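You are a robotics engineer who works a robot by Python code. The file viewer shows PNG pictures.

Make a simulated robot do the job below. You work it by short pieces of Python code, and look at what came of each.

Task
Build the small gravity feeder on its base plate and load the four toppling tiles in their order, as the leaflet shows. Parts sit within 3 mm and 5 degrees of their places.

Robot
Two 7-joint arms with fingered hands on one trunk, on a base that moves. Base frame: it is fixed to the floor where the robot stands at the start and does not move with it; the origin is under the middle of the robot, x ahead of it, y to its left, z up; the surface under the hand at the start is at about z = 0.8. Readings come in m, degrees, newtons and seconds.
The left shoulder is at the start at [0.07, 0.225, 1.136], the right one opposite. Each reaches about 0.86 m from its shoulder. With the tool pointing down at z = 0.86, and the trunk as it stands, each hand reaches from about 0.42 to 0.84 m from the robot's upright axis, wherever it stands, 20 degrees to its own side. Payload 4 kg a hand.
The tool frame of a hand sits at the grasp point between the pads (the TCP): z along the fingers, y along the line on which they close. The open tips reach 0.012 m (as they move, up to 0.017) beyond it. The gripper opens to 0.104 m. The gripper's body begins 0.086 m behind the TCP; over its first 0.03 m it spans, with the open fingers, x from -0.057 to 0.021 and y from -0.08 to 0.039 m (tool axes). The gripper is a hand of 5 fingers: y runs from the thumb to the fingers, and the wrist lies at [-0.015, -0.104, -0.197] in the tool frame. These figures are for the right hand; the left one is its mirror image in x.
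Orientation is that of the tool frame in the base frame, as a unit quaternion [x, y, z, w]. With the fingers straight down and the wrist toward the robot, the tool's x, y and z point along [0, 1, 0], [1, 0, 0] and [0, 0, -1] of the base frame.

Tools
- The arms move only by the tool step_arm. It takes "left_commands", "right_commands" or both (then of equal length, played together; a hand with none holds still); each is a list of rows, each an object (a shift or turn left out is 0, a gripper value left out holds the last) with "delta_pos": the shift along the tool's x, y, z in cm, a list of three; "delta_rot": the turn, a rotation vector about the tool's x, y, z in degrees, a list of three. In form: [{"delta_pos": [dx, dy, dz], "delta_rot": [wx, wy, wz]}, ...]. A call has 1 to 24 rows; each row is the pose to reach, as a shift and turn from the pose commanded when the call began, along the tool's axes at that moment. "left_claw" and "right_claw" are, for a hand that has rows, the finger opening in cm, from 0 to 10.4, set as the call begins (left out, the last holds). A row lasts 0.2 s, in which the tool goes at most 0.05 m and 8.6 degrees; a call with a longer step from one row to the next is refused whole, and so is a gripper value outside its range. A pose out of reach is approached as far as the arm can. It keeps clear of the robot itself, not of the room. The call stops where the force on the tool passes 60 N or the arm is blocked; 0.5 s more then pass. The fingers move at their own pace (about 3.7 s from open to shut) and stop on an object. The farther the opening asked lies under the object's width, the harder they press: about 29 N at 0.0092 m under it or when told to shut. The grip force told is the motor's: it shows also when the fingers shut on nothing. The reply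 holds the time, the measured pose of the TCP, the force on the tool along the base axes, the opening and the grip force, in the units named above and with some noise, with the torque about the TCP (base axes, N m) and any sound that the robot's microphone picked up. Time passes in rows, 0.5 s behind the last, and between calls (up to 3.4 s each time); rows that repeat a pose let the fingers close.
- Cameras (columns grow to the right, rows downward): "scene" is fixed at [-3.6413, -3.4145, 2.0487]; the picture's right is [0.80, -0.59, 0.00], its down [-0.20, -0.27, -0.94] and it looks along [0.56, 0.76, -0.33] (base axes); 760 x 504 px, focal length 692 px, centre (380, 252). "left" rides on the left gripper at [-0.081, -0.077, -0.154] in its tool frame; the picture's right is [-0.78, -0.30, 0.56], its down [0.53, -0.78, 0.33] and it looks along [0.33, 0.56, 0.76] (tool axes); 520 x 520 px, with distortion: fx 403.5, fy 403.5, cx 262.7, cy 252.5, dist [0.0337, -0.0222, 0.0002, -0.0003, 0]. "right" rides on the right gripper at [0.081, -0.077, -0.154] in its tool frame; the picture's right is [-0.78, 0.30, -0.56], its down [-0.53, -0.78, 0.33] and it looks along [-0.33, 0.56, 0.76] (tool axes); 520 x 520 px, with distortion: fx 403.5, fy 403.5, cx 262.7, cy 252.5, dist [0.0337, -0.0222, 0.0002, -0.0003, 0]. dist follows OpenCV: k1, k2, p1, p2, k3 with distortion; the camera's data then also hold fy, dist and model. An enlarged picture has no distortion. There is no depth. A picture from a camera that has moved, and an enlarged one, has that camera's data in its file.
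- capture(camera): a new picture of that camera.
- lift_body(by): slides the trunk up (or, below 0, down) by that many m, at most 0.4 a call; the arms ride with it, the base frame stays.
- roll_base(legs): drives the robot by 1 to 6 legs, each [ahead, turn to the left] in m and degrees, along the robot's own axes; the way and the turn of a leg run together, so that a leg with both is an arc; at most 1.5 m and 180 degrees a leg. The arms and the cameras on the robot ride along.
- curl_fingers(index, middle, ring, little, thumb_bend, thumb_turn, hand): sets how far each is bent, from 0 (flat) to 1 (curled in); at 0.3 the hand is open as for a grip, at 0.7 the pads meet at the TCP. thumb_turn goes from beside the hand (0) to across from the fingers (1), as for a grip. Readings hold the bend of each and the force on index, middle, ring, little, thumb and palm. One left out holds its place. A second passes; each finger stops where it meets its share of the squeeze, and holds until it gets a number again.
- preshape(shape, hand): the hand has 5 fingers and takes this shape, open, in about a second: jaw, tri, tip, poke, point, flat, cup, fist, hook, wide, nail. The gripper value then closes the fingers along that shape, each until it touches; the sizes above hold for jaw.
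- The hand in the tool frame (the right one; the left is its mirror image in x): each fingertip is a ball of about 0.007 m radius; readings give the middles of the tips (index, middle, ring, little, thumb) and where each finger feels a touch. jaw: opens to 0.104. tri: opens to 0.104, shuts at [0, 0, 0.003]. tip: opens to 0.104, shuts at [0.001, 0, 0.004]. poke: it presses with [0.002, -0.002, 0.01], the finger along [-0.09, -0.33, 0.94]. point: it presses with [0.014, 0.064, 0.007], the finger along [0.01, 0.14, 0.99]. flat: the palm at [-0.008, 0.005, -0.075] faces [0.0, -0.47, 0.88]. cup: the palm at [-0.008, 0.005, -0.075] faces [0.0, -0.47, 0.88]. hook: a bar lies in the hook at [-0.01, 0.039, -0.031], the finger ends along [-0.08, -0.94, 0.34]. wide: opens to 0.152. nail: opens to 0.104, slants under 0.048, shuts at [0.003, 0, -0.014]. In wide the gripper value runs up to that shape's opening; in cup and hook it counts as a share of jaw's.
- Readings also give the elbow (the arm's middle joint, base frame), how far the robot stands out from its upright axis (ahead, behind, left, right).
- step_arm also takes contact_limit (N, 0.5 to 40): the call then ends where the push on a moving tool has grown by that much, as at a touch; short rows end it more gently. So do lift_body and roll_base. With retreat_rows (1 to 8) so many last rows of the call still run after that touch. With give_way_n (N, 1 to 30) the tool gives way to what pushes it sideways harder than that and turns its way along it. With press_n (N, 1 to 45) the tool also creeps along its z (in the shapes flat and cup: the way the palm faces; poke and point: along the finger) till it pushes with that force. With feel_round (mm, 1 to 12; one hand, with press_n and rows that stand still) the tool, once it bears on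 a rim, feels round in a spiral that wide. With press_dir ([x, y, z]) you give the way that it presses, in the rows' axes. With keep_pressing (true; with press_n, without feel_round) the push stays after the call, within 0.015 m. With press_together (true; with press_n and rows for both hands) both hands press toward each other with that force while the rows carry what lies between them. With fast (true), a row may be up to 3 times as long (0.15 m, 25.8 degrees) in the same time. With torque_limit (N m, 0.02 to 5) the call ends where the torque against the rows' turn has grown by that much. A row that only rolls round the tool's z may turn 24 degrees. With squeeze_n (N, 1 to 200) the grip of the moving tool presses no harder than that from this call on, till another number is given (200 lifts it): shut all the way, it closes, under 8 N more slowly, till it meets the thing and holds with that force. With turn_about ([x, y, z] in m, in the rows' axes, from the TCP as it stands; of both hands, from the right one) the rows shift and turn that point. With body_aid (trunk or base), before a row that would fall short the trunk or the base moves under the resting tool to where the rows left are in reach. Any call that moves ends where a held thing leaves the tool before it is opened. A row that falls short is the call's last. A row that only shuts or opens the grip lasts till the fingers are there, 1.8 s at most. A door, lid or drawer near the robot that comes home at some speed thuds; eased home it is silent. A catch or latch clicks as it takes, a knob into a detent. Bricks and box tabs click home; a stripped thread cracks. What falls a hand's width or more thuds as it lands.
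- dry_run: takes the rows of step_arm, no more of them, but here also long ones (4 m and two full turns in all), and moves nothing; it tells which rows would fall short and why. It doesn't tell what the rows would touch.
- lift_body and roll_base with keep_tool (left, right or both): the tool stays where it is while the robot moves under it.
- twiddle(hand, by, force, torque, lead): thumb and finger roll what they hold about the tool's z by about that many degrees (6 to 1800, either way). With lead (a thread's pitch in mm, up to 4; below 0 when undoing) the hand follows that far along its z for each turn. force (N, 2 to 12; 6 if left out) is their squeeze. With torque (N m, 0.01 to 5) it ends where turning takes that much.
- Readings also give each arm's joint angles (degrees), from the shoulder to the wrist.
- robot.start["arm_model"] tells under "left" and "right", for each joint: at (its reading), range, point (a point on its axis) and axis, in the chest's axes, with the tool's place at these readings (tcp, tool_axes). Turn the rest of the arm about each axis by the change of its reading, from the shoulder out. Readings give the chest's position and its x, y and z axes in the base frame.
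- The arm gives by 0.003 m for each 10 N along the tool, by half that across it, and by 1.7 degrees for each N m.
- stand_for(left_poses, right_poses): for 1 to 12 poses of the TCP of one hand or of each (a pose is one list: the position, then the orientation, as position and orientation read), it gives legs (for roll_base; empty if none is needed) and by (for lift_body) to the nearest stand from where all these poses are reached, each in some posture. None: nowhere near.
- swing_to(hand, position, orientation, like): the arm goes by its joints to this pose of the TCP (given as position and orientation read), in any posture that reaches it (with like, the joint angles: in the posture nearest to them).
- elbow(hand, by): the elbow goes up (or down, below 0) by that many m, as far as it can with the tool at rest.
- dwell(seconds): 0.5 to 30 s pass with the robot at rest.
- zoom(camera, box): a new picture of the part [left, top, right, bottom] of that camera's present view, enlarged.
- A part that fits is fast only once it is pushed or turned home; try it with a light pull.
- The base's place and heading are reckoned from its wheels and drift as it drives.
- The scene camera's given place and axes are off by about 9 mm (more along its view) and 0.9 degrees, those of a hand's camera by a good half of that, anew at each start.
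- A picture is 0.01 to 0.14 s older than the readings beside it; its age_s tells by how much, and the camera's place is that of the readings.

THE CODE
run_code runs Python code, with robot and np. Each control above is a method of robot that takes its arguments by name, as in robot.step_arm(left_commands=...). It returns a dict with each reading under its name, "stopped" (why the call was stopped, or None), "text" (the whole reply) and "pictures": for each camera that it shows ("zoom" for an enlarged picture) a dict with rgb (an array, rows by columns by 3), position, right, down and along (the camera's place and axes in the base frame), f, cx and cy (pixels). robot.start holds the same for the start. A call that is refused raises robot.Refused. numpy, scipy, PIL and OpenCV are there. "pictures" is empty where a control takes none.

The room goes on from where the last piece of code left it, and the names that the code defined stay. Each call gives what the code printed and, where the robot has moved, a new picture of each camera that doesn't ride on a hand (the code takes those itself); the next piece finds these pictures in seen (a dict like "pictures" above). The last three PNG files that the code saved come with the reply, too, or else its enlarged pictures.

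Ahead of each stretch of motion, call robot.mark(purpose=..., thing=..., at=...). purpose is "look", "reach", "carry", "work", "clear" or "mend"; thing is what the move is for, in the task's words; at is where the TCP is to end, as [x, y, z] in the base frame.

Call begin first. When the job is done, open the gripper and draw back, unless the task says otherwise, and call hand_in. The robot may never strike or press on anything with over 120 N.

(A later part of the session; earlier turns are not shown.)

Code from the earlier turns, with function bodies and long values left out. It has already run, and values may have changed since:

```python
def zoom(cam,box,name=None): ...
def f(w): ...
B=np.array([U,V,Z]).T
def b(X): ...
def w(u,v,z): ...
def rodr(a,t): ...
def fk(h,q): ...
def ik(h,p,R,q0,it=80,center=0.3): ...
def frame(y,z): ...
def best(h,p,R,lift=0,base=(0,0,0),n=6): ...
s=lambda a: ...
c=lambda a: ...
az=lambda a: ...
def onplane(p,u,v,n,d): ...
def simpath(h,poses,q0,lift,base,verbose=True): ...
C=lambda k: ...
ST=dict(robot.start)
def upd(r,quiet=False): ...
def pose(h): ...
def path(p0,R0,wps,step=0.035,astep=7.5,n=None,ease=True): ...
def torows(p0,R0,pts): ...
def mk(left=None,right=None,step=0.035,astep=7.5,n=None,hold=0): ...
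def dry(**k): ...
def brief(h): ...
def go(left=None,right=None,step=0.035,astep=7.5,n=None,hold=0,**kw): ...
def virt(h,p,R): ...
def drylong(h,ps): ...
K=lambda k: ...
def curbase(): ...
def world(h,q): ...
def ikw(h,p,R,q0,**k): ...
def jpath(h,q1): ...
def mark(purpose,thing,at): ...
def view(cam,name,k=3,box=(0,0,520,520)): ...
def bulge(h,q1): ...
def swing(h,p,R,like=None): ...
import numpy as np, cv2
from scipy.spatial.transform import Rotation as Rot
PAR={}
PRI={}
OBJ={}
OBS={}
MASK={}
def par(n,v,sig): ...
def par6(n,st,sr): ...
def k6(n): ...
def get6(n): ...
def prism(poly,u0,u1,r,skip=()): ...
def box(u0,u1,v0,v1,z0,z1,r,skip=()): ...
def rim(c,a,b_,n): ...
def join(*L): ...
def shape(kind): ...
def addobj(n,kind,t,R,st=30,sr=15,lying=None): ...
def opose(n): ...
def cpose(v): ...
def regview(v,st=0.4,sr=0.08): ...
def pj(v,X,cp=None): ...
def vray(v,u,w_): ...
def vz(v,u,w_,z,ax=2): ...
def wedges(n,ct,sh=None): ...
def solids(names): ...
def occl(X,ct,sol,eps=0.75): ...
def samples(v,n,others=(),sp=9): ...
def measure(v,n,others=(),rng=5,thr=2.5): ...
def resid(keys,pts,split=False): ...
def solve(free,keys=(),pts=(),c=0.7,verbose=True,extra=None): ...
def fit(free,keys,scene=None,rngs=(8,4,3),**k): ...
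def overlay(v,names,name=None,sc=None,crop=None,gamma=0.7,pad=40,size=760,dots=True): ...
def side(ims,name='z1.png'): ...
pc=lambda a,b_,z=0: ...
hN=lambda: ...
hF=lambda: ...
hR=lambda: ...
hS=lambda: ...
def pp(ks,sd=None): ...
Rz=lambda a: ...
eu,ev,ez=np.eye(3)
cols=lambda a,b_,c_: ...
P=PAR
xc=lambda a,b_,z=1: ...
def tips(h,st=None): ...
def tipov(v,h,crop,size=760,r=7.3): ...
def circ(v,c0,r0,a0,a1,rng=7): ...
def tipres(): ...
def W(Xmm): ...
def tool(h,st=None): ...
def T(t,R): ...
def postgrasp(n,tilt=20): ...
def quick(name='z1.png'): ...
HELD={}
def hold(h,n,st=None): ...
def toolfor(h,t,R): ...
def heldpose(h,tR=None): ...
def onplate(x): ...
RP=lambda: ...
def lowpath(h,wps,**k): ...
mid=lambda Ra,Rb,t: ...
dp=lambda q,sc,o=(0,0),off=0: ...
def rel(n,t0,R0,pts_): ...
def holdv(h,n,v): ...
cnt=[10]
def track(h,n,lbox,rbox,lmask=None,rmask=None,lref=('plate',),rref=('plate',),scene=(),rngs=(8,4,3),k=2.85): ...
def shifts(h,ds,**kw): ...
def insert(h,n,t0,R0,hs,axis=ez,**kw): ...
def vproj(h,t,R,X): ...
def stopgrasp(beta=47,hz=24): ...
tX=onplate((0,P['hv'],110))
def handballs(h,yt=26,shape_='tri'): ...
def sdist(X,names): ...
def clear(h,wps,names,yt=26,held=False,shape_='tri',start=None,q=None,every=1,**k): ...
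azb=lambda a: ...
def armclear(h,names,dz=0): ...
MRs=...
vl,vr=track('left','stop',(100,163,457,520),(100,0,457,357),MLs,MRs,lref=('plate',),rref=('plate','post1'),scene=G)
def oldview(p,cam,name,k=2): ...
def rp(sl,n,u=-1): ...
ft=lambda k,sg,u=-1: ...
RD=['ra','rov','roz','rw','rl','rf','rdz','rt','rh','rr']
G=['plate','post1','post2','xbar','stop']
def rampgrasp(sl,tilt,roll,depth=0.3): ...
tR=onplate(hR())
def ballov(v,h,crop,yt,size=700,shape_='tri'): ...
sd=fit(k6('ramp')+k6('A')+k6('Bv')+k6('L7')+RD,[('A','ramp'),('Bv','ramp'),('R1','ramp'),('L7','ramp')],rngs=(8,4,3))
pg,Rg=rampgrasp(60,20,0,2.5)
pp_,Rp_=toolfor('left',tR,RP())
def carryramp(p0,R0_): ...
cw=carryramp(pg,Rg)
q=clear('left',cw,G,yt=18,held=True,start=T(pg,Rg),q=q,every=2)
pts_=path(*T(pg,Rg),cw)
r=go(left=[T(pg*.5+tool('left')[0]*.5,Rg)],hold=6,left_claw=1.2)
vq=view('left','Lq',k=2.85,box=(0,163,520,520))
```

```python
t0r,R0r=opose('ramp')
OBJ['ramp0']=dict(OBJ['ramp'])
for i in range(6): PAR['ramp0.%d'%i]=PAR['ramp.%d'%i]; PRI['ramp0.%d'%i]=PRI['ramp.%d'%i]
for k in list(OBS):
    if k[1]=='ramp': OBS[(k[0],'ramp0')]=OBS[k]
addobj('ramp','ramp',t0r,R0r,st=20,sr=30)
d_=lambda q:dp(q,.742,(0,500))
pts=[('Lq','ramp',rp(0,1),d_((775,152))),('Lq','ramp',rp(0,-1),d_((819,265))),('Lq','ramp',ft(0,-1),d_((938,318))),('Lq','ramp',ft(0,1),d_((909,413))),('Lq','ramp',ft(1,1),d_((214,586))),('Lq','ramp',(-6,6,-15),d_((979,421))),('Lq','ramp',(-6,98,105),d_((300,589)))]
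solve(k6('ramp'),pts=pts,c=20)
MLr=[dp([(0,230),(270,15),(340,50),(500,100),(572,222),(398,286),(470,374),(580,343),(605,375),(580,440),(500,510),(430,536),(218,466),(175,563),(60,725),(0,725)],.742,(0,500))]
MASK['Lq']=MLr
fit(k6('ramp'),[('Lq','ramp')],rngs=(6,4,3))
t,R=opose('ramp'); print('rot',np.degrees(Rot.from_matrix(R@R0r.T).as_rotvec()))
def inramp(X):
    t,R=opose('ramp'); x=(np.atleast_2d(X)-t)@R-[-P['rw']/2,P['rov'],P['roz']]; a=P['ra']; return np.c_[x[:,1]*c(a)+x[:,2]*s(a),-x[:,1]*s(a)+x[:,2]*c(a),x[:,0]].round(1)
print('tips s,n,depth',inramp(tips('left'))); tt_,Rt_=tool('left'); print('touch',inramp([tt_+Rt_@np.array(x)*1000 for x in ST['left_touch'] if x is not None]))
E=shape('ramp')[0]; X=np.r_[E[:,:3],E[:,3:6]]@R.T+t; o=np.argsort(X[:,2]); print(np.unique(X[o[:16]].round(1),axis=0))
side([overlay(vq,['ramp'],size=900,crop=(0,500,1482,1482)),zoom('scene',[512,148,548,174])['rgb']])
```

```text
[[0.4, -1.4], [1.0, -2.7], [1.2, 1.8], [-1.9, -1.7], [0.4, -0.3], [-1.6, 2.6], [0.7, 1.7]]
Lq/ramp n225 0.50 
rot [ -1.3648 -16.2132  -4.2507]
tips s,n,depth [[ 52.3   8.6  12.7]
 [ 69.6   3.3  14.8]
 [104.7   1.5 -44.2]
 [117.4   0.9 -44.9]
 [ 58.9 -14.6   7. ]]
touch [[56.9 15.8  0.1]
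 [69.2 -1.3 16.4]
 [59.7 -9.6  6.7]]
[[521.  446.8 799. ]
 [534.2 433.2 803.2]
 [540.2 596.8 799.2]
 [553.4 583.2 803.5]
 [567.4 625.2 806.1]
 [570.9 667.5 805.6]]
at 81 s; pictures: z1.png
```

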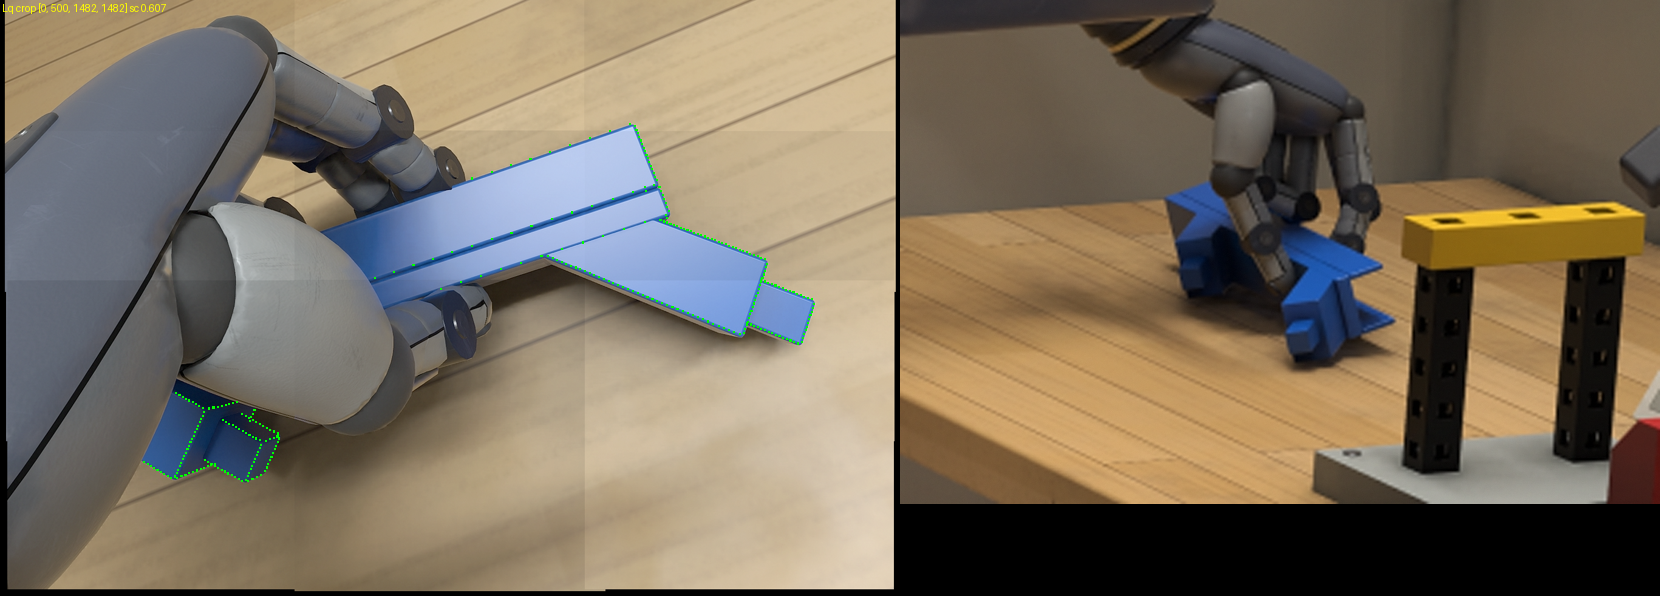

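```python
r=shifts('left',[(0,0,z) for z in (0.5,1,1.5,2,2.5,3)],left_claw=0.0); print(ST['left_fingertips'],ST.get('left_touch'))
def rampinhand(name='Lq',size=900,rngs=(25,15,8,4,3)):
    v=view('left',name,k=2.85,box=(0,163,520,520)); regview(v); MASK[name]=MLr
    addobj('ramp','ramp',*opose('ramp'),st=20,sr=30)
    fit(k6('ramp'),[(name,'ramp')],rngs=rngs)
    t,R=opose('ramp'); print('rot',np.degrees(Rot.from_matrix(R@R0r.T).as_rotvec()))
    print('tips s,n,depth',inramp(tips('left')).tolist()); tt_,Rt_=tool('left'); print('touch',inramp([tt_+Rt_@np.array(x)*1000 for x in ST['left_touch'] if x is not None]).tolist())
    overlay(v,['ramp'],'z1.png',size=size,crop=(0,500,1482,1482)); return v
vq=rampinhand()
```

```text
left t 83.0 pos(b) [0.557  0.5109 0.8336] F(b) [-0.3 -0.6 -0.3] T [0.05 0.01 0.04] w 0.0111 grip 29.3 ff [12.2, 12.7, 0.1, 0.1, 23.7, 0.1] 
  q [50.7, 70.5, -86.5, 66.5, 142.9, -26.0, -41.6] elbow [0.202 0.542 1.195] chest z 1.2766
  moved [1.  0.8 2.3] meanF None
[[-0.0065, 0.0081, 0.0017], [0.0078, 0.0076, 0.0004], [0.0247, -0.0036, -0.0649], [0.037, -0.0055, -0.0701], [-0.0006, -0.0115, 0.0013]] [[-0.0085, 0.0151, -0.0127], [0.0058, 0.0039, 0.0073], None, None, [-0.0008, -0.0071, -0.0006]]
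Lq/ramp n159 0.90 
rot [ -8.5471 -23.2473  -0.7547]
tips s,n,depth [[55.4, 5.5, 8.2], [69.7, 3.8, 9.3], [99.0, 16.1, -51.2], [112.0, 14.9, -54.6], [60.4, -13.1, 1.2]]
touch [[56.7, 17.6, -2.4], [66.1, -2.0, 13.7], [60.8, -8.3, 1.1]]
at 83 s; pictures: scene, z1.png
```

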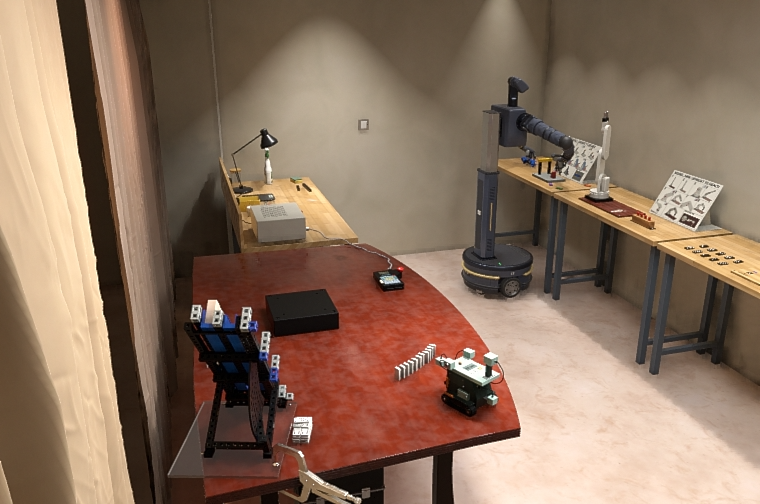

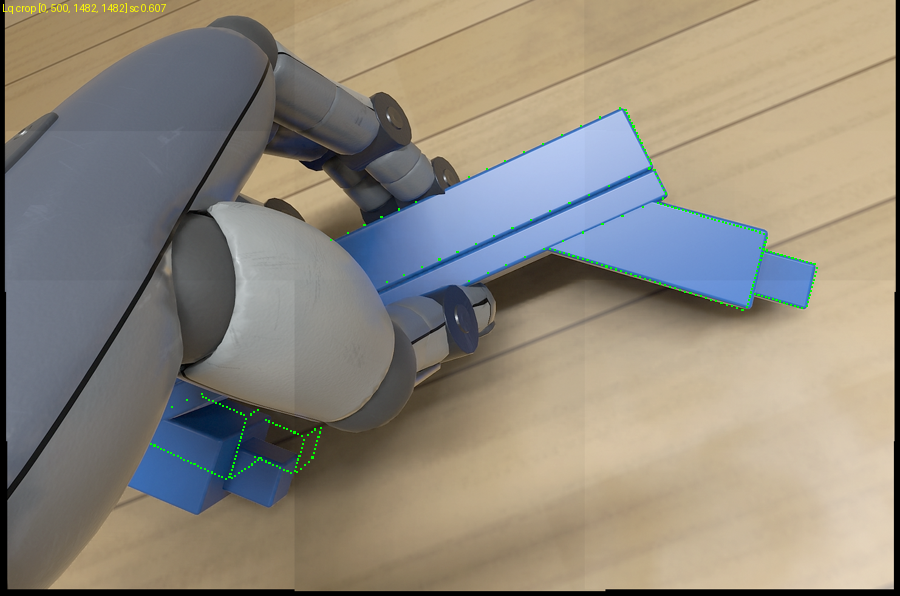

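```python
d_=lambda q:dp(q,.607,(0,500))
pts=[('Lq','ramp',rp(0,1),d_((623,107))),('Lq','ramp',rp(0,-1),d_((667,196))),('Lq','ramp',ft(0,-1),d_((767,231))),('Lq','ramp',ft(0,1),d_((750,309))),('Lq','ramp',ft(1,1),d_((197,515))),('Lq','ramp',(-6,6,-15),d_((807,309))),('Lq','ramp',(-6,98,105),d_((271,508)))]
solve(k6('ramp'),pts=pts,c=20)
def rampinfo(v,size=900):
    t,R=opose('ramp'); print('rot',np.degrees(Rot.from_matrix(R@R0r.T).as_rotvec()))
    print('tips s,n,depth',inramp(tips('left')).tolist()); tt_,Rt_=tool('left'); print('touch',inramp([tt_+Rt_@np.array(x)*1000 for x in ST['left_touch'] if x is not None]).tolist())
    E=shape('ramp')[0]; X=np.r_[E[:,:3],E[:,3:6]]@R.T+t; o=np.argsort(X[:,2]); print(np.unique(X[o[:10]].round(1),axis=0).tolist())
    overlay(v,['ramp'],'z1.png',size=size,crop=(0,500,1482,1482))
fit(k6('ramp'),[('Lq','ramp')],rngs=(6,4,3)); rampinfo(vq)
hold('left','ramp'); pp_,Rp_=toolfor('left',tR,RP()); print(pp_,Rp_)
p0,R0_=tool('left'); cw=carryramp(p0,R0_)
q=clear('left',cw,G,yt=12,held=True,every=2); print(q)
clear('left',[T(pp_,Rp_)],G,yt=27,start=T(pp_+ez*27,Rp_),q=q,step=.01)
r=dry(left=cw)
```

```text
[[-1.6, -0.3], [0.9, -1.2], [1.6, 0.2], [0.6, -0.6], [1.9, -0.4], [-2.0, 1.7], [-1.7, 0.8]]
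Lq/ramp n250 0.55 
rot [ -2.3157 -20.178    1.6077]
tips s,n,depth [[54.1, 7.0, 14.6], [68.2, 5.7, 17.4], [104.0, 15.6, -40.0], [117.3, 14.6, -41.8], [60.3, -11.8, 9.2]]
touch [[56.4, 18.5, 3.6], [64.3, 0.1, 21.7], [60.5, -7.0, 9.0]]
[[527.1, 443.0, 803.5], [531.5, 594.1, 799.5], [545.6, 582.0, 805.1], [554.6, 667.8, 805.3]]
[466.0563  75.3979 896.2396] [[ 0.2909  0.3405  0.8941]
 [ 0.6781 -0.7326  0.0584]
 [ 0.675   0.5893 -0.444 ]]
[557. 511. 852.] mg 27   | hand: bench 38, leaflet 232 | arm: bench 189 | part: bench 18
[557. 501. 908.] mg 39   | hand: bench 95, leaflet 231 | arm: bench 241 | part: bench 72
[556. 449. 952.] mg 45   | hand: bench 138, leaflet 194 | arm: bench 275 | part: bench 106
[553. 377. 987.] mg 29   | hand: leaflet 155, bench 172 | arm: bench 297 | part: leaflet 123
[ 549.  311. 1012.] mg 18   | hand: leaflet 143, xbar 153 | arm: xbar 253 | part: xbar 83
[ 544.  243. 1034.] mg 10   | hand: xbar 114, post2 125 | arm: xbar 212 | part: xbar 32
[ 535.  176. 1049.] mg 6   | hand: xbar 94, post2 102 | arm: xbar 182 | part: xbar 25
[ 516.  119. 1047.] mg 5   | hand: xbar 90, post2 95 | arm: xbar 158 | part: xbar 42
[ 485.   68. 1000.] mg 13   | hand: xbar 60, post1 69 | arm: xbar 128 | part: stop 47
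[466.  72. 940.] mg 22   | hand: xbar 25, post1 35 | arm: xbar 117 | part: stop 14
[466.  75. 923.] mg 25   | hand: xbar 21, post1 28 | arm: xbar 114 | part: plate 12
[ 21.5419  42.3951 -86.6846 119.0536 -72.8348 -58.2119  60.8268]
[466.  75. 919.] mg 26   | hand: xbar 21, post1 25 | arm: xbar 114
[466.  75. 910.] mg 28   | hand: xbar 23, post1 25 | arm: bench 107
[466.  75. 901.] mg 29   | hand: xbar 24, post1 25 | arm: bench 98
[466.  75. 896.] mg 30   | hand: xbar 24, post1 25 | arm: bench 94
[20] every row is in reach
left fingertips at the last pose, as now bent (base frame): [[0.462, -0.099, 0.925], [0.468, -0.091, 0.935], [0.419, -0.056, 0.969], [0.42, -0.047, 0.979], [0.463, -0.08, 0.917]]
at 83 s; pictures: scene, z1.png
```

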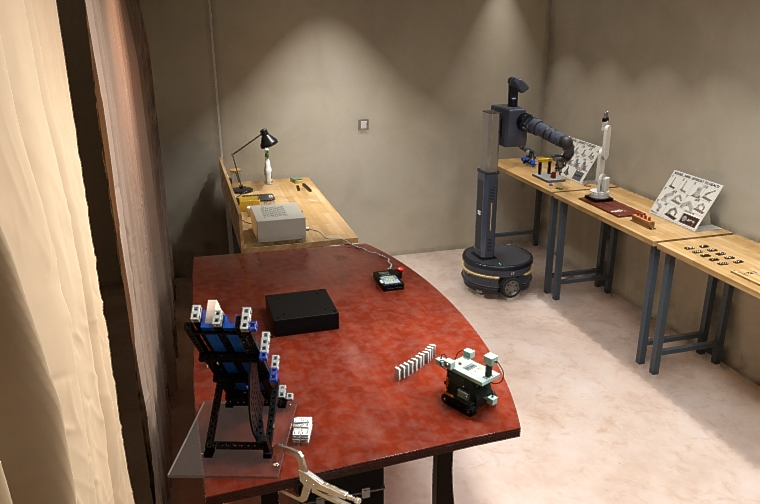

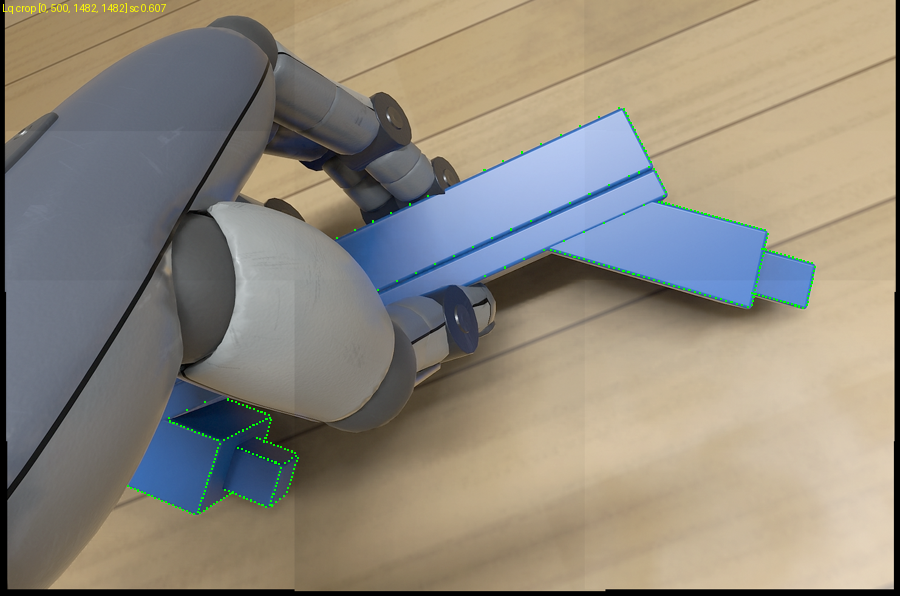

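```python
mark('carry','blue ramp',W(pp_))
H0=HELD['left']
r=shifts('left',[(0,0,z) for z in (5,14,24,30)]); print(ST['left_fingertips'],ST.get('left_touch'))
addobj('ramp','ramp',*heldpose('left'),st=20,sr=30)
vq=rampinhand(rngs=(14,8,4,3)); hold('left','ramp'); print('in-hand change',HELD['left'][1]-H0[1],np.degrees(Rot.from_matrix(HELD['left'][2]@H0[2].T).as_rotvec()))
```

```text
left t 84.2 pos(b) [0.5566 0.5098 0.8632] F(b) [-0.1  0.1 -0.9] T [-0.03 -0.   -0.04] w 0.0099 grip 28.8 ff [10.4, 14.7, 0.0, 0.1, 23.7, 0.0] 
  q [54.9, 73.9, -88.1, 71.2, 137.5, -26.8, -35.0] elbow [0.193 0.547 1.214] chest z 1.2766
  moved [-0.4 -1.1 29.6] meanF None
[[-0.009, 0.0079, 0.0018], [0.0058, 0.009, 0.0009], [0.0247, -0.0036, -0.0649], [0.037, -0.0055, -0.0701], [0.001, -0.0122, 0.0018]] [[-0.0109, 0.0122, -0.0138], [0.0082, 0.0049, 0.0068], None, None, [0.0, -0.0079, -0.0007]]
Lq/ramp n59 0.61 
rot [ -2.0629 -23.7519   2.0236]
tips s,n,depth [[51.0, 5.6, 17.1], [65.4, 5.6, 21.0], [103.6, 17.9, -35.8], [117.0, 17.0, -37.6], [61.1, -13.7, 11.9]]
touch [[53.8, 15.8, 4.7], [66.0, -0.7, 25.2], [60.8, -8.7, 11.2]]
in-hand change [ 0.1715  1.4887 -1.0422] [-3.4513  0.3142  0.6004]
at 84 s; pictures: scene, z1.png
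```

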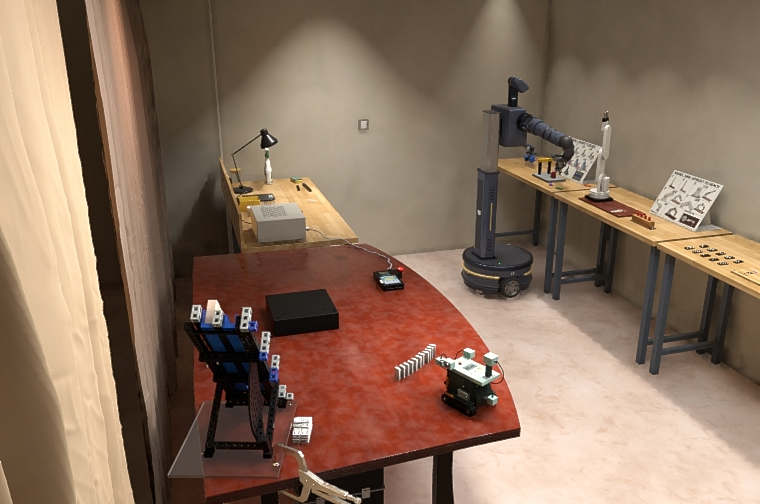

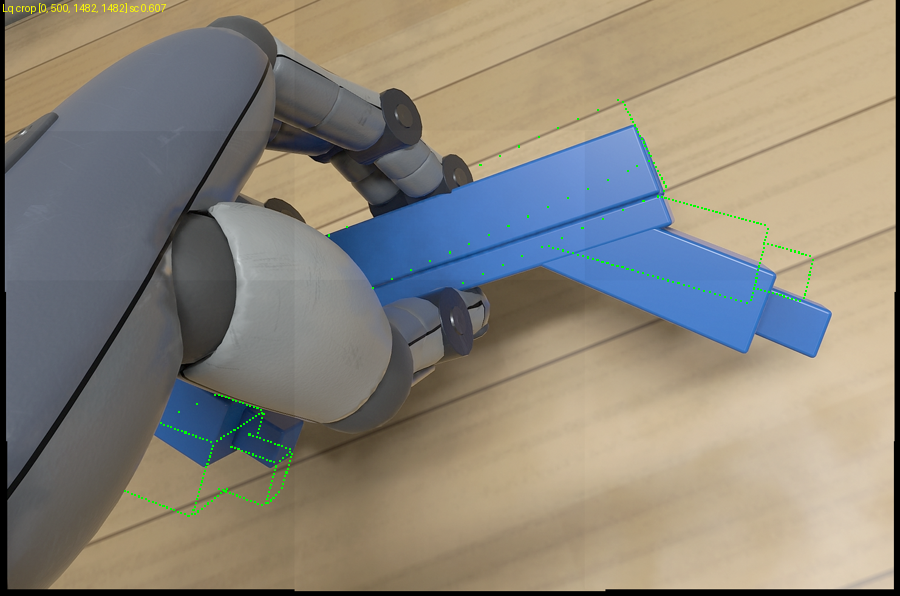

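```python
def ramppts(vn,L,sc=.607,o=(0,500)):
    F=[rp(0,1),rp(0,-1),ft(0,-1),ft(0,1),ft(1,1),(-6,6,-15),(-6,98,105)]
    solve(k6('ramp'),pts=[(vn,'ramp',f_,dp(q,sc,o)) for f_,q in zip(F,L) if q],c=20); fit(k6('ramp'),[(vn,'ramp')],rngs=(6,4,3))
ramppts('Lq',[(634,125),(673,223),(776,273),(747,353),(203,467),(815,358),(270,468)]); rampinfo(vq)
hold('left','ramp'); print('in-hand change',HELD['left'][1]-H0[1],np.degrees(Rot.from_matrix(HELD['left'][2]@H0[2].T).as_rotvec()))
side([overlay(vq,['ramp'],size=760,crop=(0,500,1482,1482)),zoom('scene',[512,146,548,172])['rgb']])
```

```text
[[1.9, -2.7], [-0.9, -0.4], [1.4, 1.0], [-1.0, -0.2], [1.2, -0.0], [-2.1, 0.8], [-0.2, 1.6]]
Lq/ramp n236 0.37 
rot [-10.9918 -21.3544  -6.3974]
tips s,n,depth [[52.6, 8.4, 14.5], [67.3, 6.9, 15.8], [95.6, 12.8, -47.5], [108.3, 10.4, -51.6], [59.5, -12.1, 8.6]]
touch [[54.1, 17.8, 1.3], [68.0, 0.7, 20.1], [59.5, -7.1, 7.7]]
[[545.4, 591.3, 817.1], [580.2, 660.5, 814.8], [587.9, 659.8, 817.9]]
in-hand change [  2.1904 -11.4069  -7.8217] [ 1.7418 -7.0106  9.1809]
at 84 s; pictures: z1.png
```

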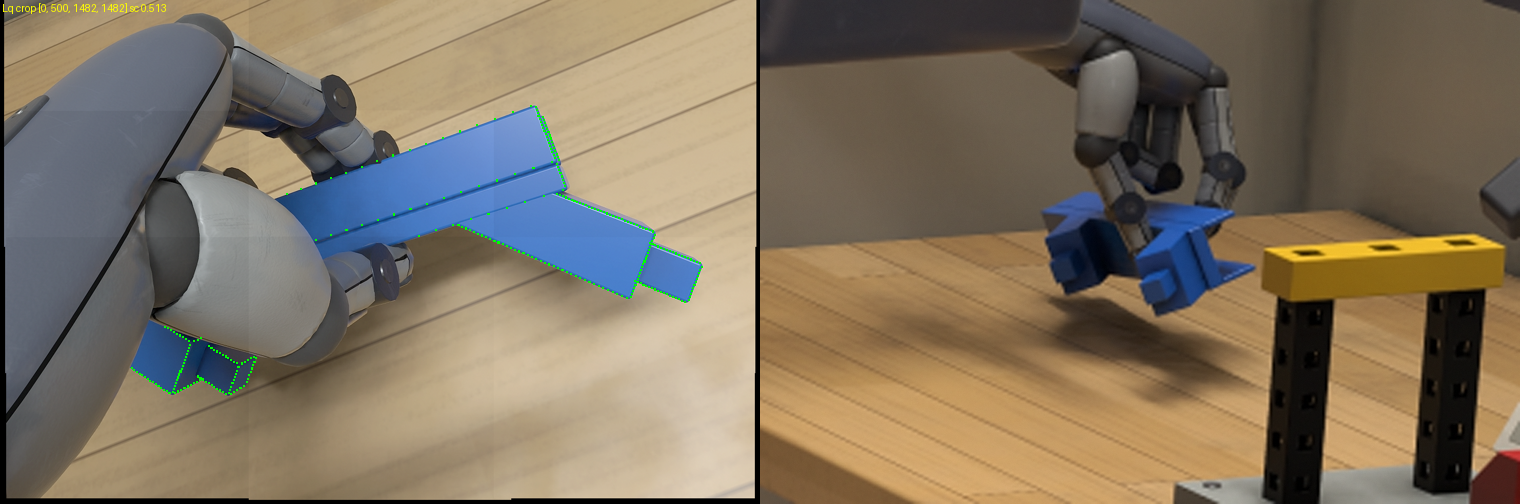

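```python
pp_,Rp_=toolfor('left',tR,RP()); p0,R0_=tool('left'); print(pp_,Rp_)
cw=[T([556,470,900],mid(R0_,Rp_,.25)),T([552,330,975],mid(R0_,Rp_,.92))]
q=clear('left',cw,G,yt=12,held=True,every=2); print(q)
r=dry(left=cw)
if r['text'].startswith('every'):
    H0=HELD['left']; go(left=cw,astep=6.5); print(ST['left_fingertips'],ST.get('left_touch'))
    addobj('ramp','ramp',*heldpose('left'),st=20,sr=30)
    vq=rampinhand(rngs=(14,8,4,3))
```

```text
[464.9702  74.6884 896.2735] [[ 0.1237  0.346   0.93  ]
 [ 0.7754 -0.6186  0.127 ]
 [ 0.6193  0.7054 -0.3448]]
[557. 504. 870.] mg 30   | hand: bench 57, leaflet 227 | arm: bench 204 | part: bench 26
[556. 477. 895.] mg 38   | hand: bench 80, leaflet 206 | arm: bench 212 | part: bench 50
[556. 447. 916.] mg 42   | hand: bench 100, leaflet 184 | arm: bench 209 | part: bench 58
[555. 414. 936.] mg 36   | hand: bench 119, leaflet 163 | arm: bench 198 | part: bench 63
[554. 379. 955.] mg 32   | hand: bench 137, leaflet 144 | arm: bench 181 | part: bench 71
[552. 340. 971.] mg 30   | hand: xbar 121, bench 124 | arm: bench 160 | part: bench 81
[552. 330. 975.] mg 30   | hand: xbar 115, bench 116 | arm: bench 154 | part: bench 84
[ 33.6666  74.8236 -83.9776 113.6362  98.9693  52.1511 -69.969 ]
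[12] every row is in reach
left fingertips at the last pose, as now bent (base frame): [[0.631, 0.11, 0.975], [0.637, 0.12, 0.984], [0.585, 0.154, 1.016], [0.585, 0.165, 1.024], [0.631, 0.13, 0.967]]
left t 87.4 pos(b) [0.5521 0.3301 0.9774] F(b) [ 0.  -0.1 -0.4] T [-0.02 -0.02  0.01] w 0.0102 grip 28.9 ff [11.9, 14.2, 0.0, 0.0, 24.8, 0.0] 
  q [30.8, 74.9, -80.6, 114.1, 99.1, 51.4, -70.5] elbow [0.158 0.552 1.189] chest z 1.2767
  err mm [0.1 0.1 2.4] deg [-0.14  0.14  0.18]
left joints allow a turn about the tool's z of: [50.0, -200.0]
[[-0.0093, 0.0089, 0.0035], [0.008, 0.0082, 0.0], [0.0247, -0.0036, -0.0649], [0.037, -0.0055, -0.0701], [0.0003, -0.0125, 0.0017]] [[-0.0113, 0.0145, -0.0133], [0.0102, 0.0039, 0.0065], None, None, [0.0005, -0.008, -0.0024]]
Lq/ramp n63 0.76 
rot [ 33.3346 -79.8128 -37.5387]
tips s,n,depth [[53.7, 7.9, 17.5], [71.1, 5.0, 15.7], [96.2, 13.1, -47.0], [108.8, 10.6, -51.3], [60.1, -13.0, 8.9]]
touch [[55.4, 19.2, 3.9], [71.5, -1.7, 20.4], [61.6, -7.5, 6.8]]
at 87 s; pictures: scene, z1.png
```

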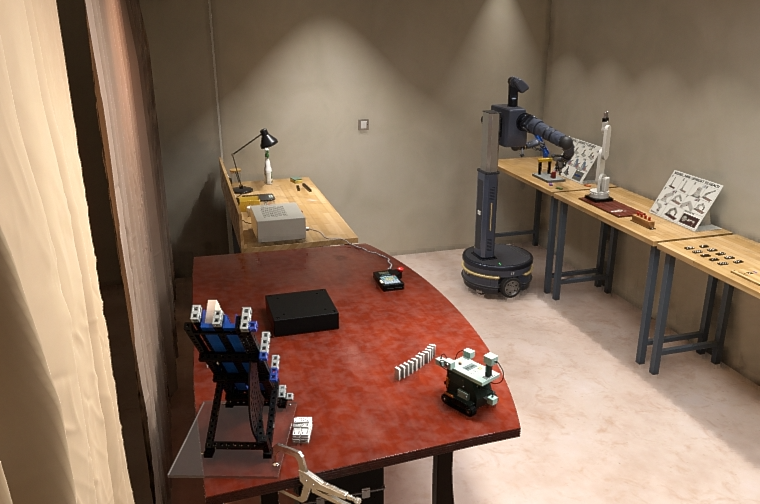

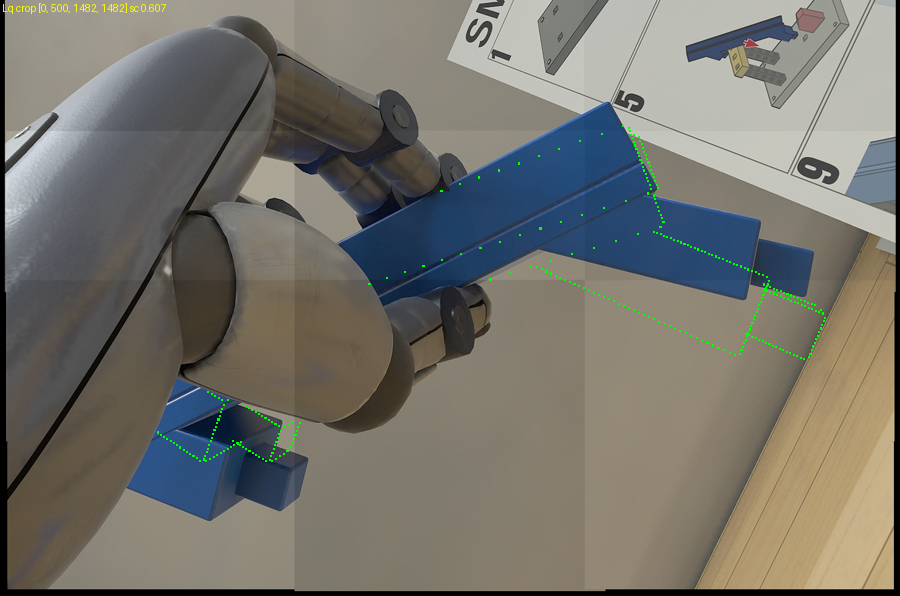

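```python
ramppts('Lq',[(608,100),(657,188),(761,220),(746,300),(209,521),(807,297),(281,512)]); rampinfo(vq,700)
hold('left','ramp'); print('in-hand change',HELD['left'][1]-H0[1],np.degrees(Rot.from_matrix(HELD['left'][2]@H0[2].T).as_rotvec()))
pp_,Rp_=toolfor('left',tR,RP()); p0,R0_=tool('left'); print(pp_,Rp_)
cw=[T([548,240,1045],mid(R0_,Rp_,.3)),T([530,130,1058],mid(R0_,Rp_,.7)),T(pp_+[15,-12,95],Rp_),T(pp_+[0,-2,48],Rp_)]
q=clear('left',cw,G,yt=12,held=True); print(q)
r=dry(left=cw)
```

```text
[[-0.4, -0.8], [0.5, -0.7], [0.9, -0.4], [0.0, -0.3], [1.4, -0.1], [-1.4, 1.8], [-0.9, 0.6]]
Lq/ramp n250 0.64 
rot [ 32.6359 -83.1321 -25.1738]
tips s,n,depth [[51.2, 7.5, 16.5], [68.8, 7.3, 16.9], [100.1, 18.5, -42.5], [113.3, 18.0, -45.1], [61.7, -12.3, 9.4]]
touch [[52.8, 18.8, 2.8], [69.7, 0.9, 21.8], [62.7, -6.6, 7.3]]
[[551.1, 295.4, 890.6], [552.3, 284.1, 893.0], [562.7, 296.6, 890.2], [563.9, 285.2, 892.7]]
in-hand change [-5.4244 12.1721  3.4874] [-2.237   2.6266 -9.9969]
[466.0843  75.1466 896.9207] [[ 0.227   0.3513  0.9083]
 [ 0.6622 -0.7395  0.1205]
 [ 0.7141  0.5742 -0.4005]]
[552. 318. 992.] mg 27   | hand: xbar 105, post1 117 | arm: bench 171 | part: leaflet 89
[ 552.  291. 1017.] mg 21   | hand: xbar 92, post1 107 | arm: xbar 177 | part: xbar 87
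[ 550.  262. 1037.] mg 16   | hand: xbar 84, post1 98 | arm: xbar 167 | part: xbar 65
[ 547.  232. 1047.] mg 13   | hand: xbar 78, post1 91 | arm: xbar 155 | part: xbar 43
[ 544.  197. 1052.] mg 11   | hand: xbar 77, post1 88 | arm: xbar 143 | part: xbar 29
[ 539.  160. 1057.] mg 10   | hand: xbar 82, post1 94 | arm: xbar 135 | part: xbar 29
[ 530.  130. 1058.] mg 9   | hand: xbar 92, post1 105 | arm: xbar 135 | part: xbar 35
[ 515.  102. 1047.] mg 10   | hand: xbar 91, post1 98 | arm: xbar 134 | part: xbar 50
[ 496.   77. 1022.] mg 12   | hand: xbar 73, post1 81 | arm: xbar 129 | part: xbar 67
[482.  63. 993.] mg 16   | hand: xbar 56, post1 66 | arm: xbar 125 | part: stop 40
[471.  67. 963.] mg 20   | hand: xbar 36, post1 48 | arm: xbar 121 | part: stop 19
[466.  73. 945.] mg 22   | hand: xbar 27, post1 38 | arm: xbar 121 | part: stop 16
[  24.2353   40.7321  -89.5495  121.5463  109.1881   64.3864 -125.7655]
[12] every row is in reach
left fingertips at the last pose, as now bent (base frame): [[0.462, -0.103, 0.941], [0.467, -0.092, 0.955], [0.415, -0.06, 0.985], [0.415, -0.052, 0.996], [0.464, -0.081, 0.936]]
at 87 s; pictures: scene, z1.png
```

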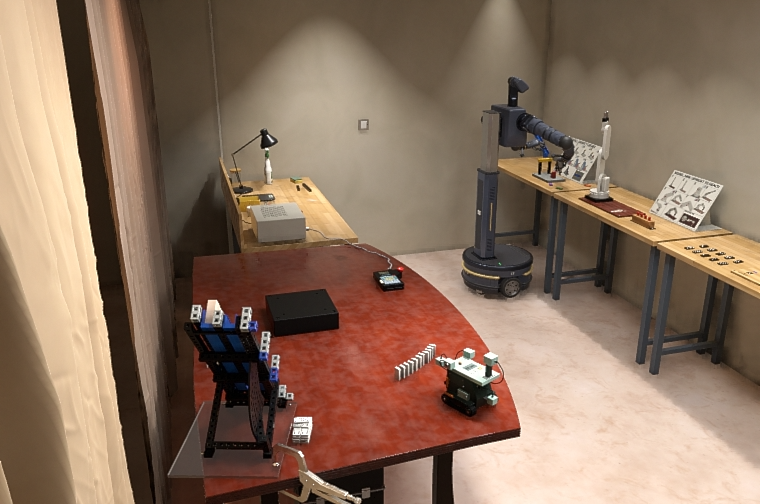

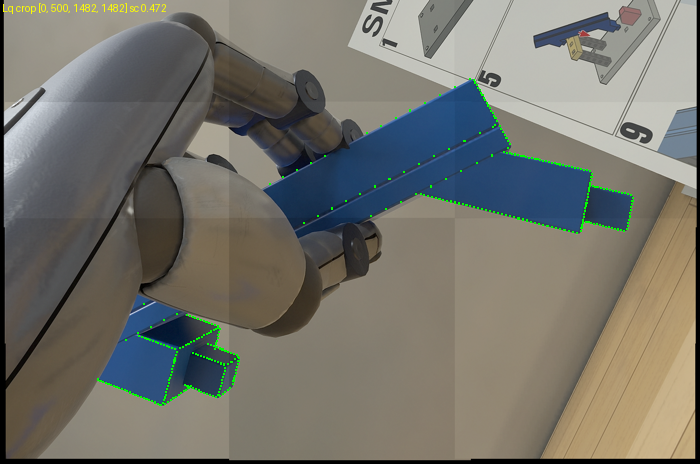

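```python
H0=HELD['left']; go(left=cw,step=0.03); print(ST['left_fingertips'],ST.get('left_touch'))
addobj('ramp','ramp',*heldpose('left'),st=20,sr=30)
vL8=view('left','L8',k=2.85,box=(0,163,520,520)); regview(vL8,st=.8,sr=.2); MASK['L8']=MLr
vR8=view('right','R8',k=2.85,box=(100,0,457,357)); regview(vR8,st=.6,sr=.15); MASK['R8']=MRs
side([overlay(vL8,G+['ramp'],crop=(0,500,1482,1482),size=900),overlay(vR8,G+['ramp'],crop=(400,0,1300,900),size=650)])
```

```text
left t 90.7 pos(b) [0.4656 0.0742 0.9425] F(b) [-0.   0.1 -1.1] T [-0.    0.01 -0.01] w 0.0099 grip 29.4 ff [9.6, 14.7, 0.1, 0.0, 23.9, 0.1] 
  q [26.4, 40.7, -92.0, 121.7, 110.0, 65.9, -125.2] elbow [0.221 0.438 1.035] chest z 1.2743
  err mm [-0.5  1.1 -2.4] deg [-0.03  0.25 -0.01]
left joints allow a turn about the tool's z of: [60.0, -160.0]
[[-0.0093, 0.0089, 0.0035], [0.0081, 0.0077, 0.0002], [0.0247, -0.0036, -0.0649], [0.037, -0.0055, -0.0701], [0.0003, -0.0125, 0.0017]] [[-0.0113, 0.0156, -0.014], [0.0053, 0.0038, 0.007], None, None, [-0.0002, -0.0084, -0.002]]
at 91 s; pictures: scene, z1.png
```

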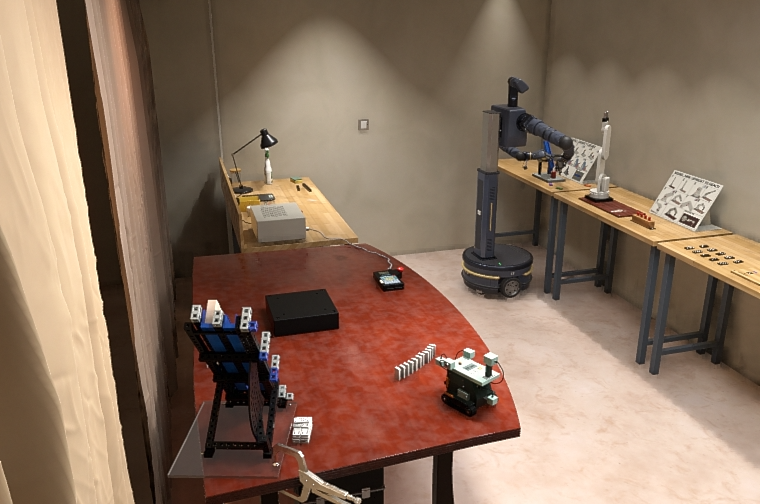

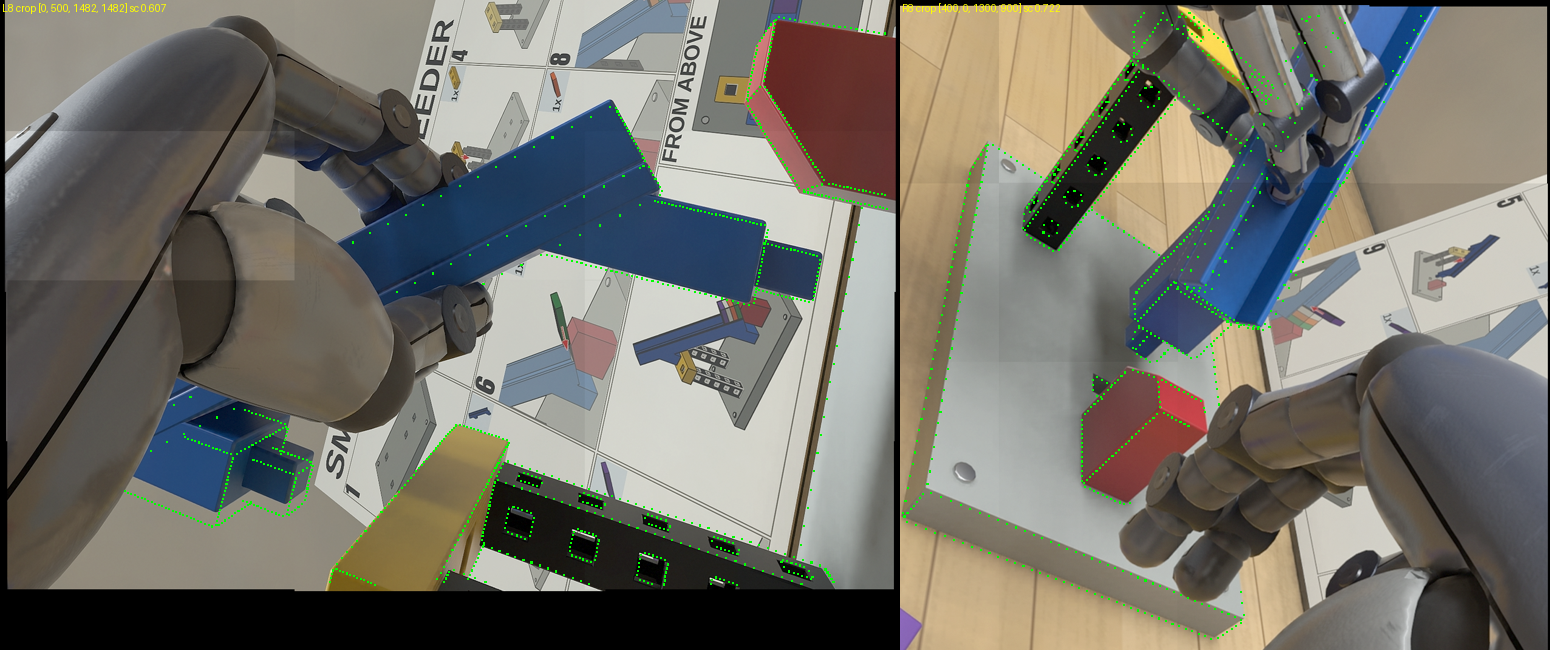

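```python
MRh=lambda dz=(0,0):MRs+[dp([(1085,0),(1180,0),(1255,110),(1215,20),(1215,0),(1375,0),(1390,80),(1345,150),(1295,208),(1268,200),(1255,145),(1230,158),(1190,135),(1150,70)],.722,(400,0),900)+dz]
MASK['R8']=MRh()
SC=G+['ramp']
def fitramp(vl,vr,rngs=(16,10,5,3)):
    a,b_=vl['name'],vr['name']
    fit(k6(b_),[(b_,'plate'),(b_,'post1'),(b_,'stop')],scene=SC,rngs=(8,4,3))
    fit(k6(a),[(a,'plate'),(a,'post2'),(a,'stop'),(a,'xbar')],scene=SC,rngs=(16,10,5,3))
    sd=fit(k6('ramp'),[(a,'ramp'),(b_,'ramp')],scene=SC,rngs=rngs)
    sd=solve(k6('ramp')+k6(a),[(a,'ramp'),(b_,'ramp'),(a,'plate'),(a,'post2'),(a,'stop'),(a,'xbar')],verbose=False); pp(k6('ramp')+k6(a),sd)
    rel('ramp',tR,RP(),[(0,0,-15),(0,92,105)])
fitramp(vL8,vR8,(22,16,10,5,3))
side([overlay(vL8,SC,crop=(0,500,1482,1482),size=1482)],'z1.png');overlay(vR8,SC,'z2.png',crop=(560,0,1260,700),size=900);
```

```text
R8/plate n209 0.07 R8/post1 n133 0.33 R8/stop n62 0.21 
L8/plate n20 0.28 L8/post2 n195 0.44 L8/stop n116 0.28 L8/xbar n85 0.76 
L8/ramp n240 0.75 R8/ramp n167 0.42 
ramp.0 -3.77(0.11), ramp.1 -1.53(0.07), ramp.2 0.39(0.05), ramp.3 0.60(0.03), ramp.4 1.93(0.10), ramp.5 -1.48(0.11), L8.0 -0.03(0.10), L8.1 -0.65(0.24), L8.2 -0.29(0.14), L8.3 -0.08(0.02), L8.4 0.03(0.03), L8.5 0.03(0.06)
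ramp rot err deg [ 0.57  2.18 -1.49] ('at', (0, 0, -15), array([-5.17, -2.35, 45.98])) ('at', (0, 92, 105), array([ 1.79, -3.66, 46.73]))
at 91 s; pictures: z1.png, z2.png
```

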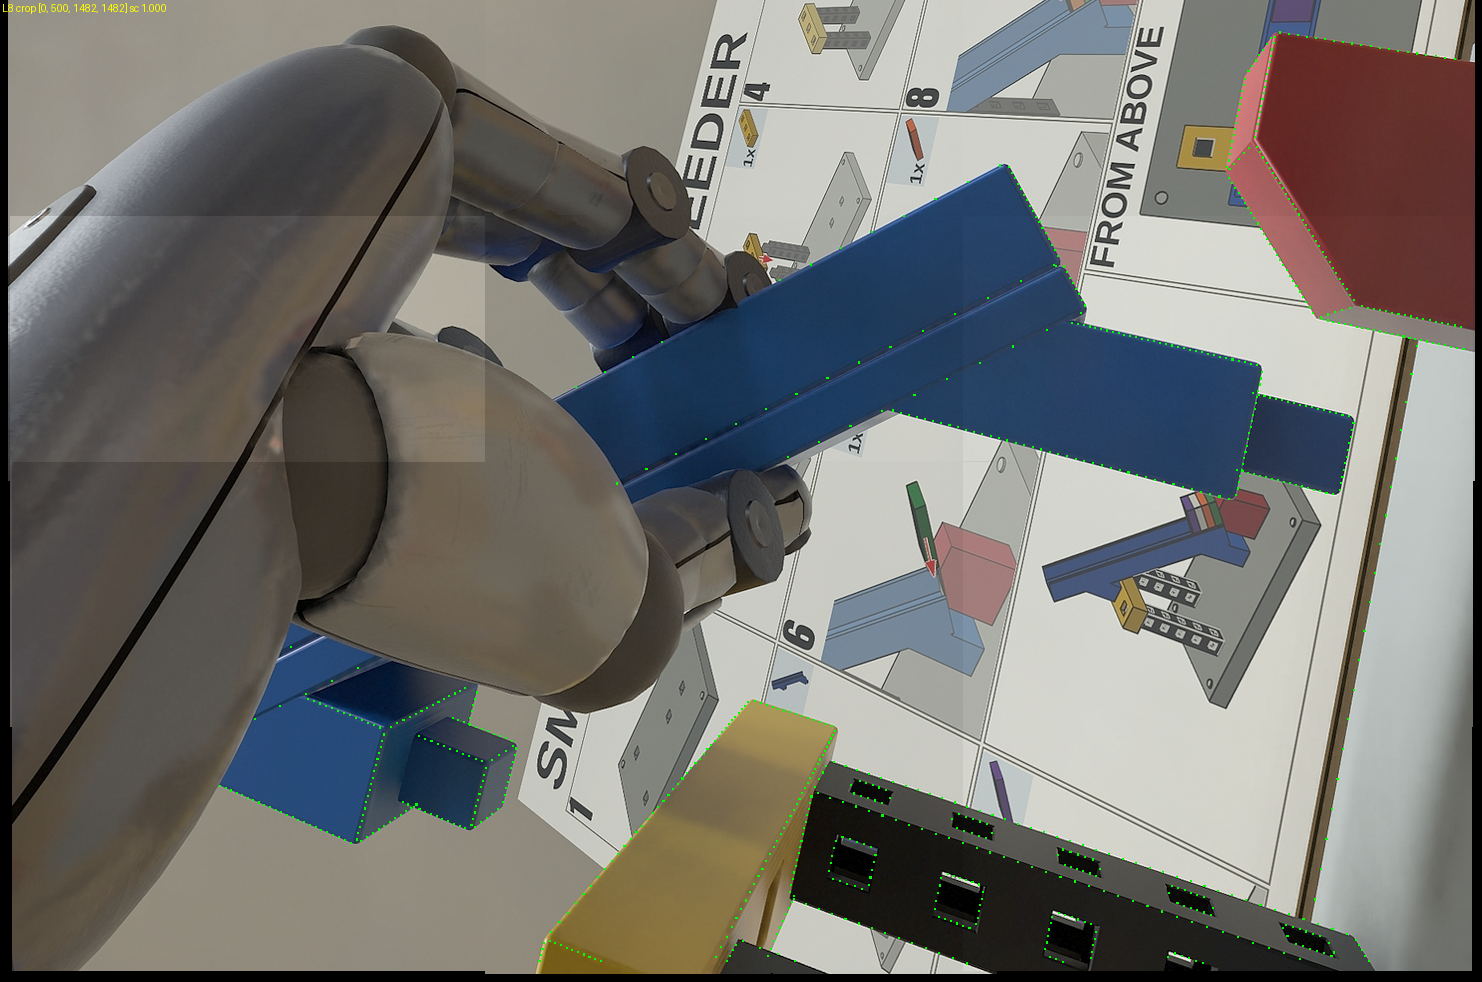

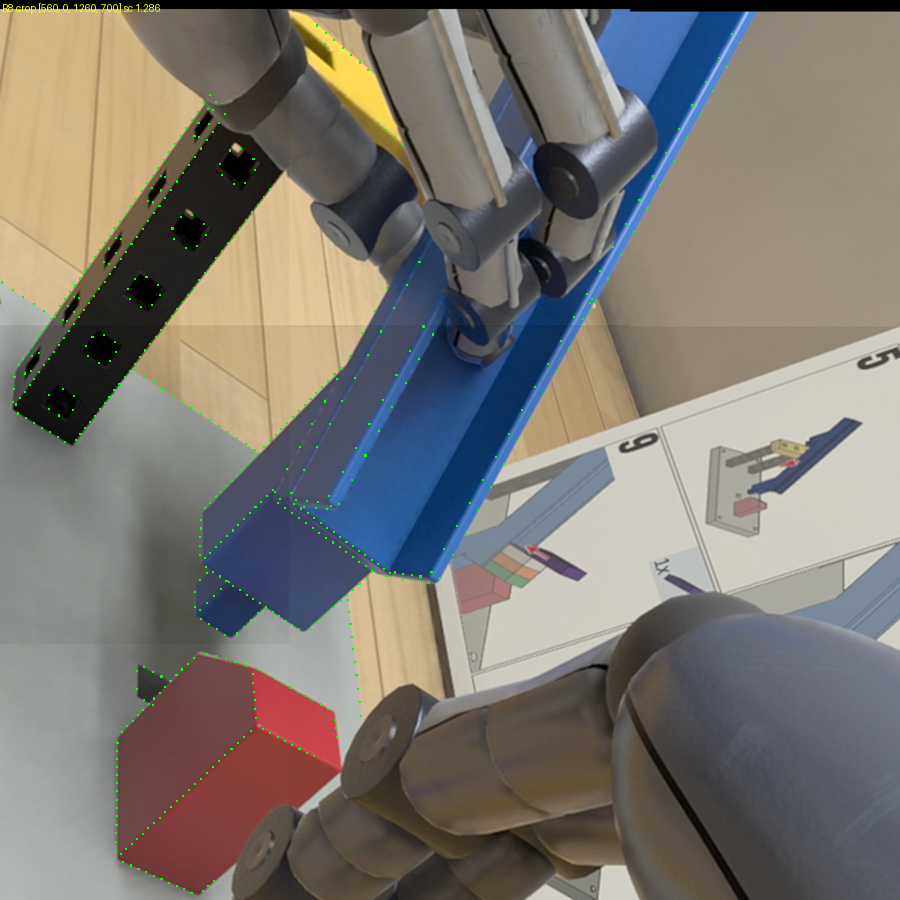

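```python
r=insert('left','ramp',tR,RP(),[40,32,24,20,19]); print(ST['left_fingertips'])
def lookramp(rngs=(16,10,5,3),dz=(-50,60)):
    global vl,vr
    cnt[0]+=1; H0=HELD['left']
    addobj('ramp','ramp',*heldpose('left'),st=20,sr=30)
    vl=view('left','L%d'%cnt[0],k=2.85,box=(0,163,520,520)); regview(vl,st=.8,sr=.2); MASK[vl['name']]=MLr
    vr=view('right','R%d'%cnt[0],k=2.85,box=(100,0,457,357)); regview(vr,st=.6,sr=.15); MASK[vr['name']]=MRh(dz)+[np.array([(560,0),(1000,0),(1010,70),(600,70)])]
    fitramp(vl,vr,rngs)
    side([overlay(vl,SC,crop=(0,500,1482,1482),size=960),overlay(vr,SC,crop=(560,0,1260,700),size=636)])
lookramp()
```

```text
left t 91.8 pos(b) [0.4671 0.0771 0.9168] F(b) [-0.7 -0.4 -1.2] T [-0.01  0.01  0.03] w 0.0104 grip 28.7 ff [10.8, 14.8, 0.0, 0.1, 24.5, 0.0] 
  q [24.2, 38.7, -92.5, 114.8, 103.2, 67.6, -119.1] elbow [0.218 0.428 1.027] chest z 1.2743
  moved [  1.5   2.9 -25.7] meanF None
[[-0.0093, 0.0089, 0.0035], [0.0095, 0.0074, 0.0002], [0.0247, -0.0036, -0.0649], [0.037, -0.0055, -0.0701], [0.0003, -0.0125, 0.0017]]
R21/plate n206 0.06 R21/post1 n91 0.33 R21/stop n62 0.24 
L21/plate n31 0.28 L21/post2 n233 0.51 L21/stop n159 0.32 L21/xbar n84 0.54 
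L21/ramp n217 0.57 R21/ramp n135 0.35 
ramp.0 4.87(0.12), ramp.1 -0.79(0.07), ramp.2 1.19(0.05), ramp.3 -1.96(0.04), ramp.4 -2.82(0.11), ramp.5 2.53(0.12), L21.0 -1.19(0.08), L21.1 0.24(0.18), L21.2 0.45(0.16), L21.3 0.03(0.01), L21.4 -0.05(0.04), L21.5 0.00(0.04)
ramp rot err deg [-2.27 -3.18  2.56] ('at', (0, 0, -15), array([ 6.62, -2.14, 21.94])) ('at', (0, 92, 105), array([-4.14,  2.33, 17.93]))
at 92 s; pictures: scene, z1.png
```

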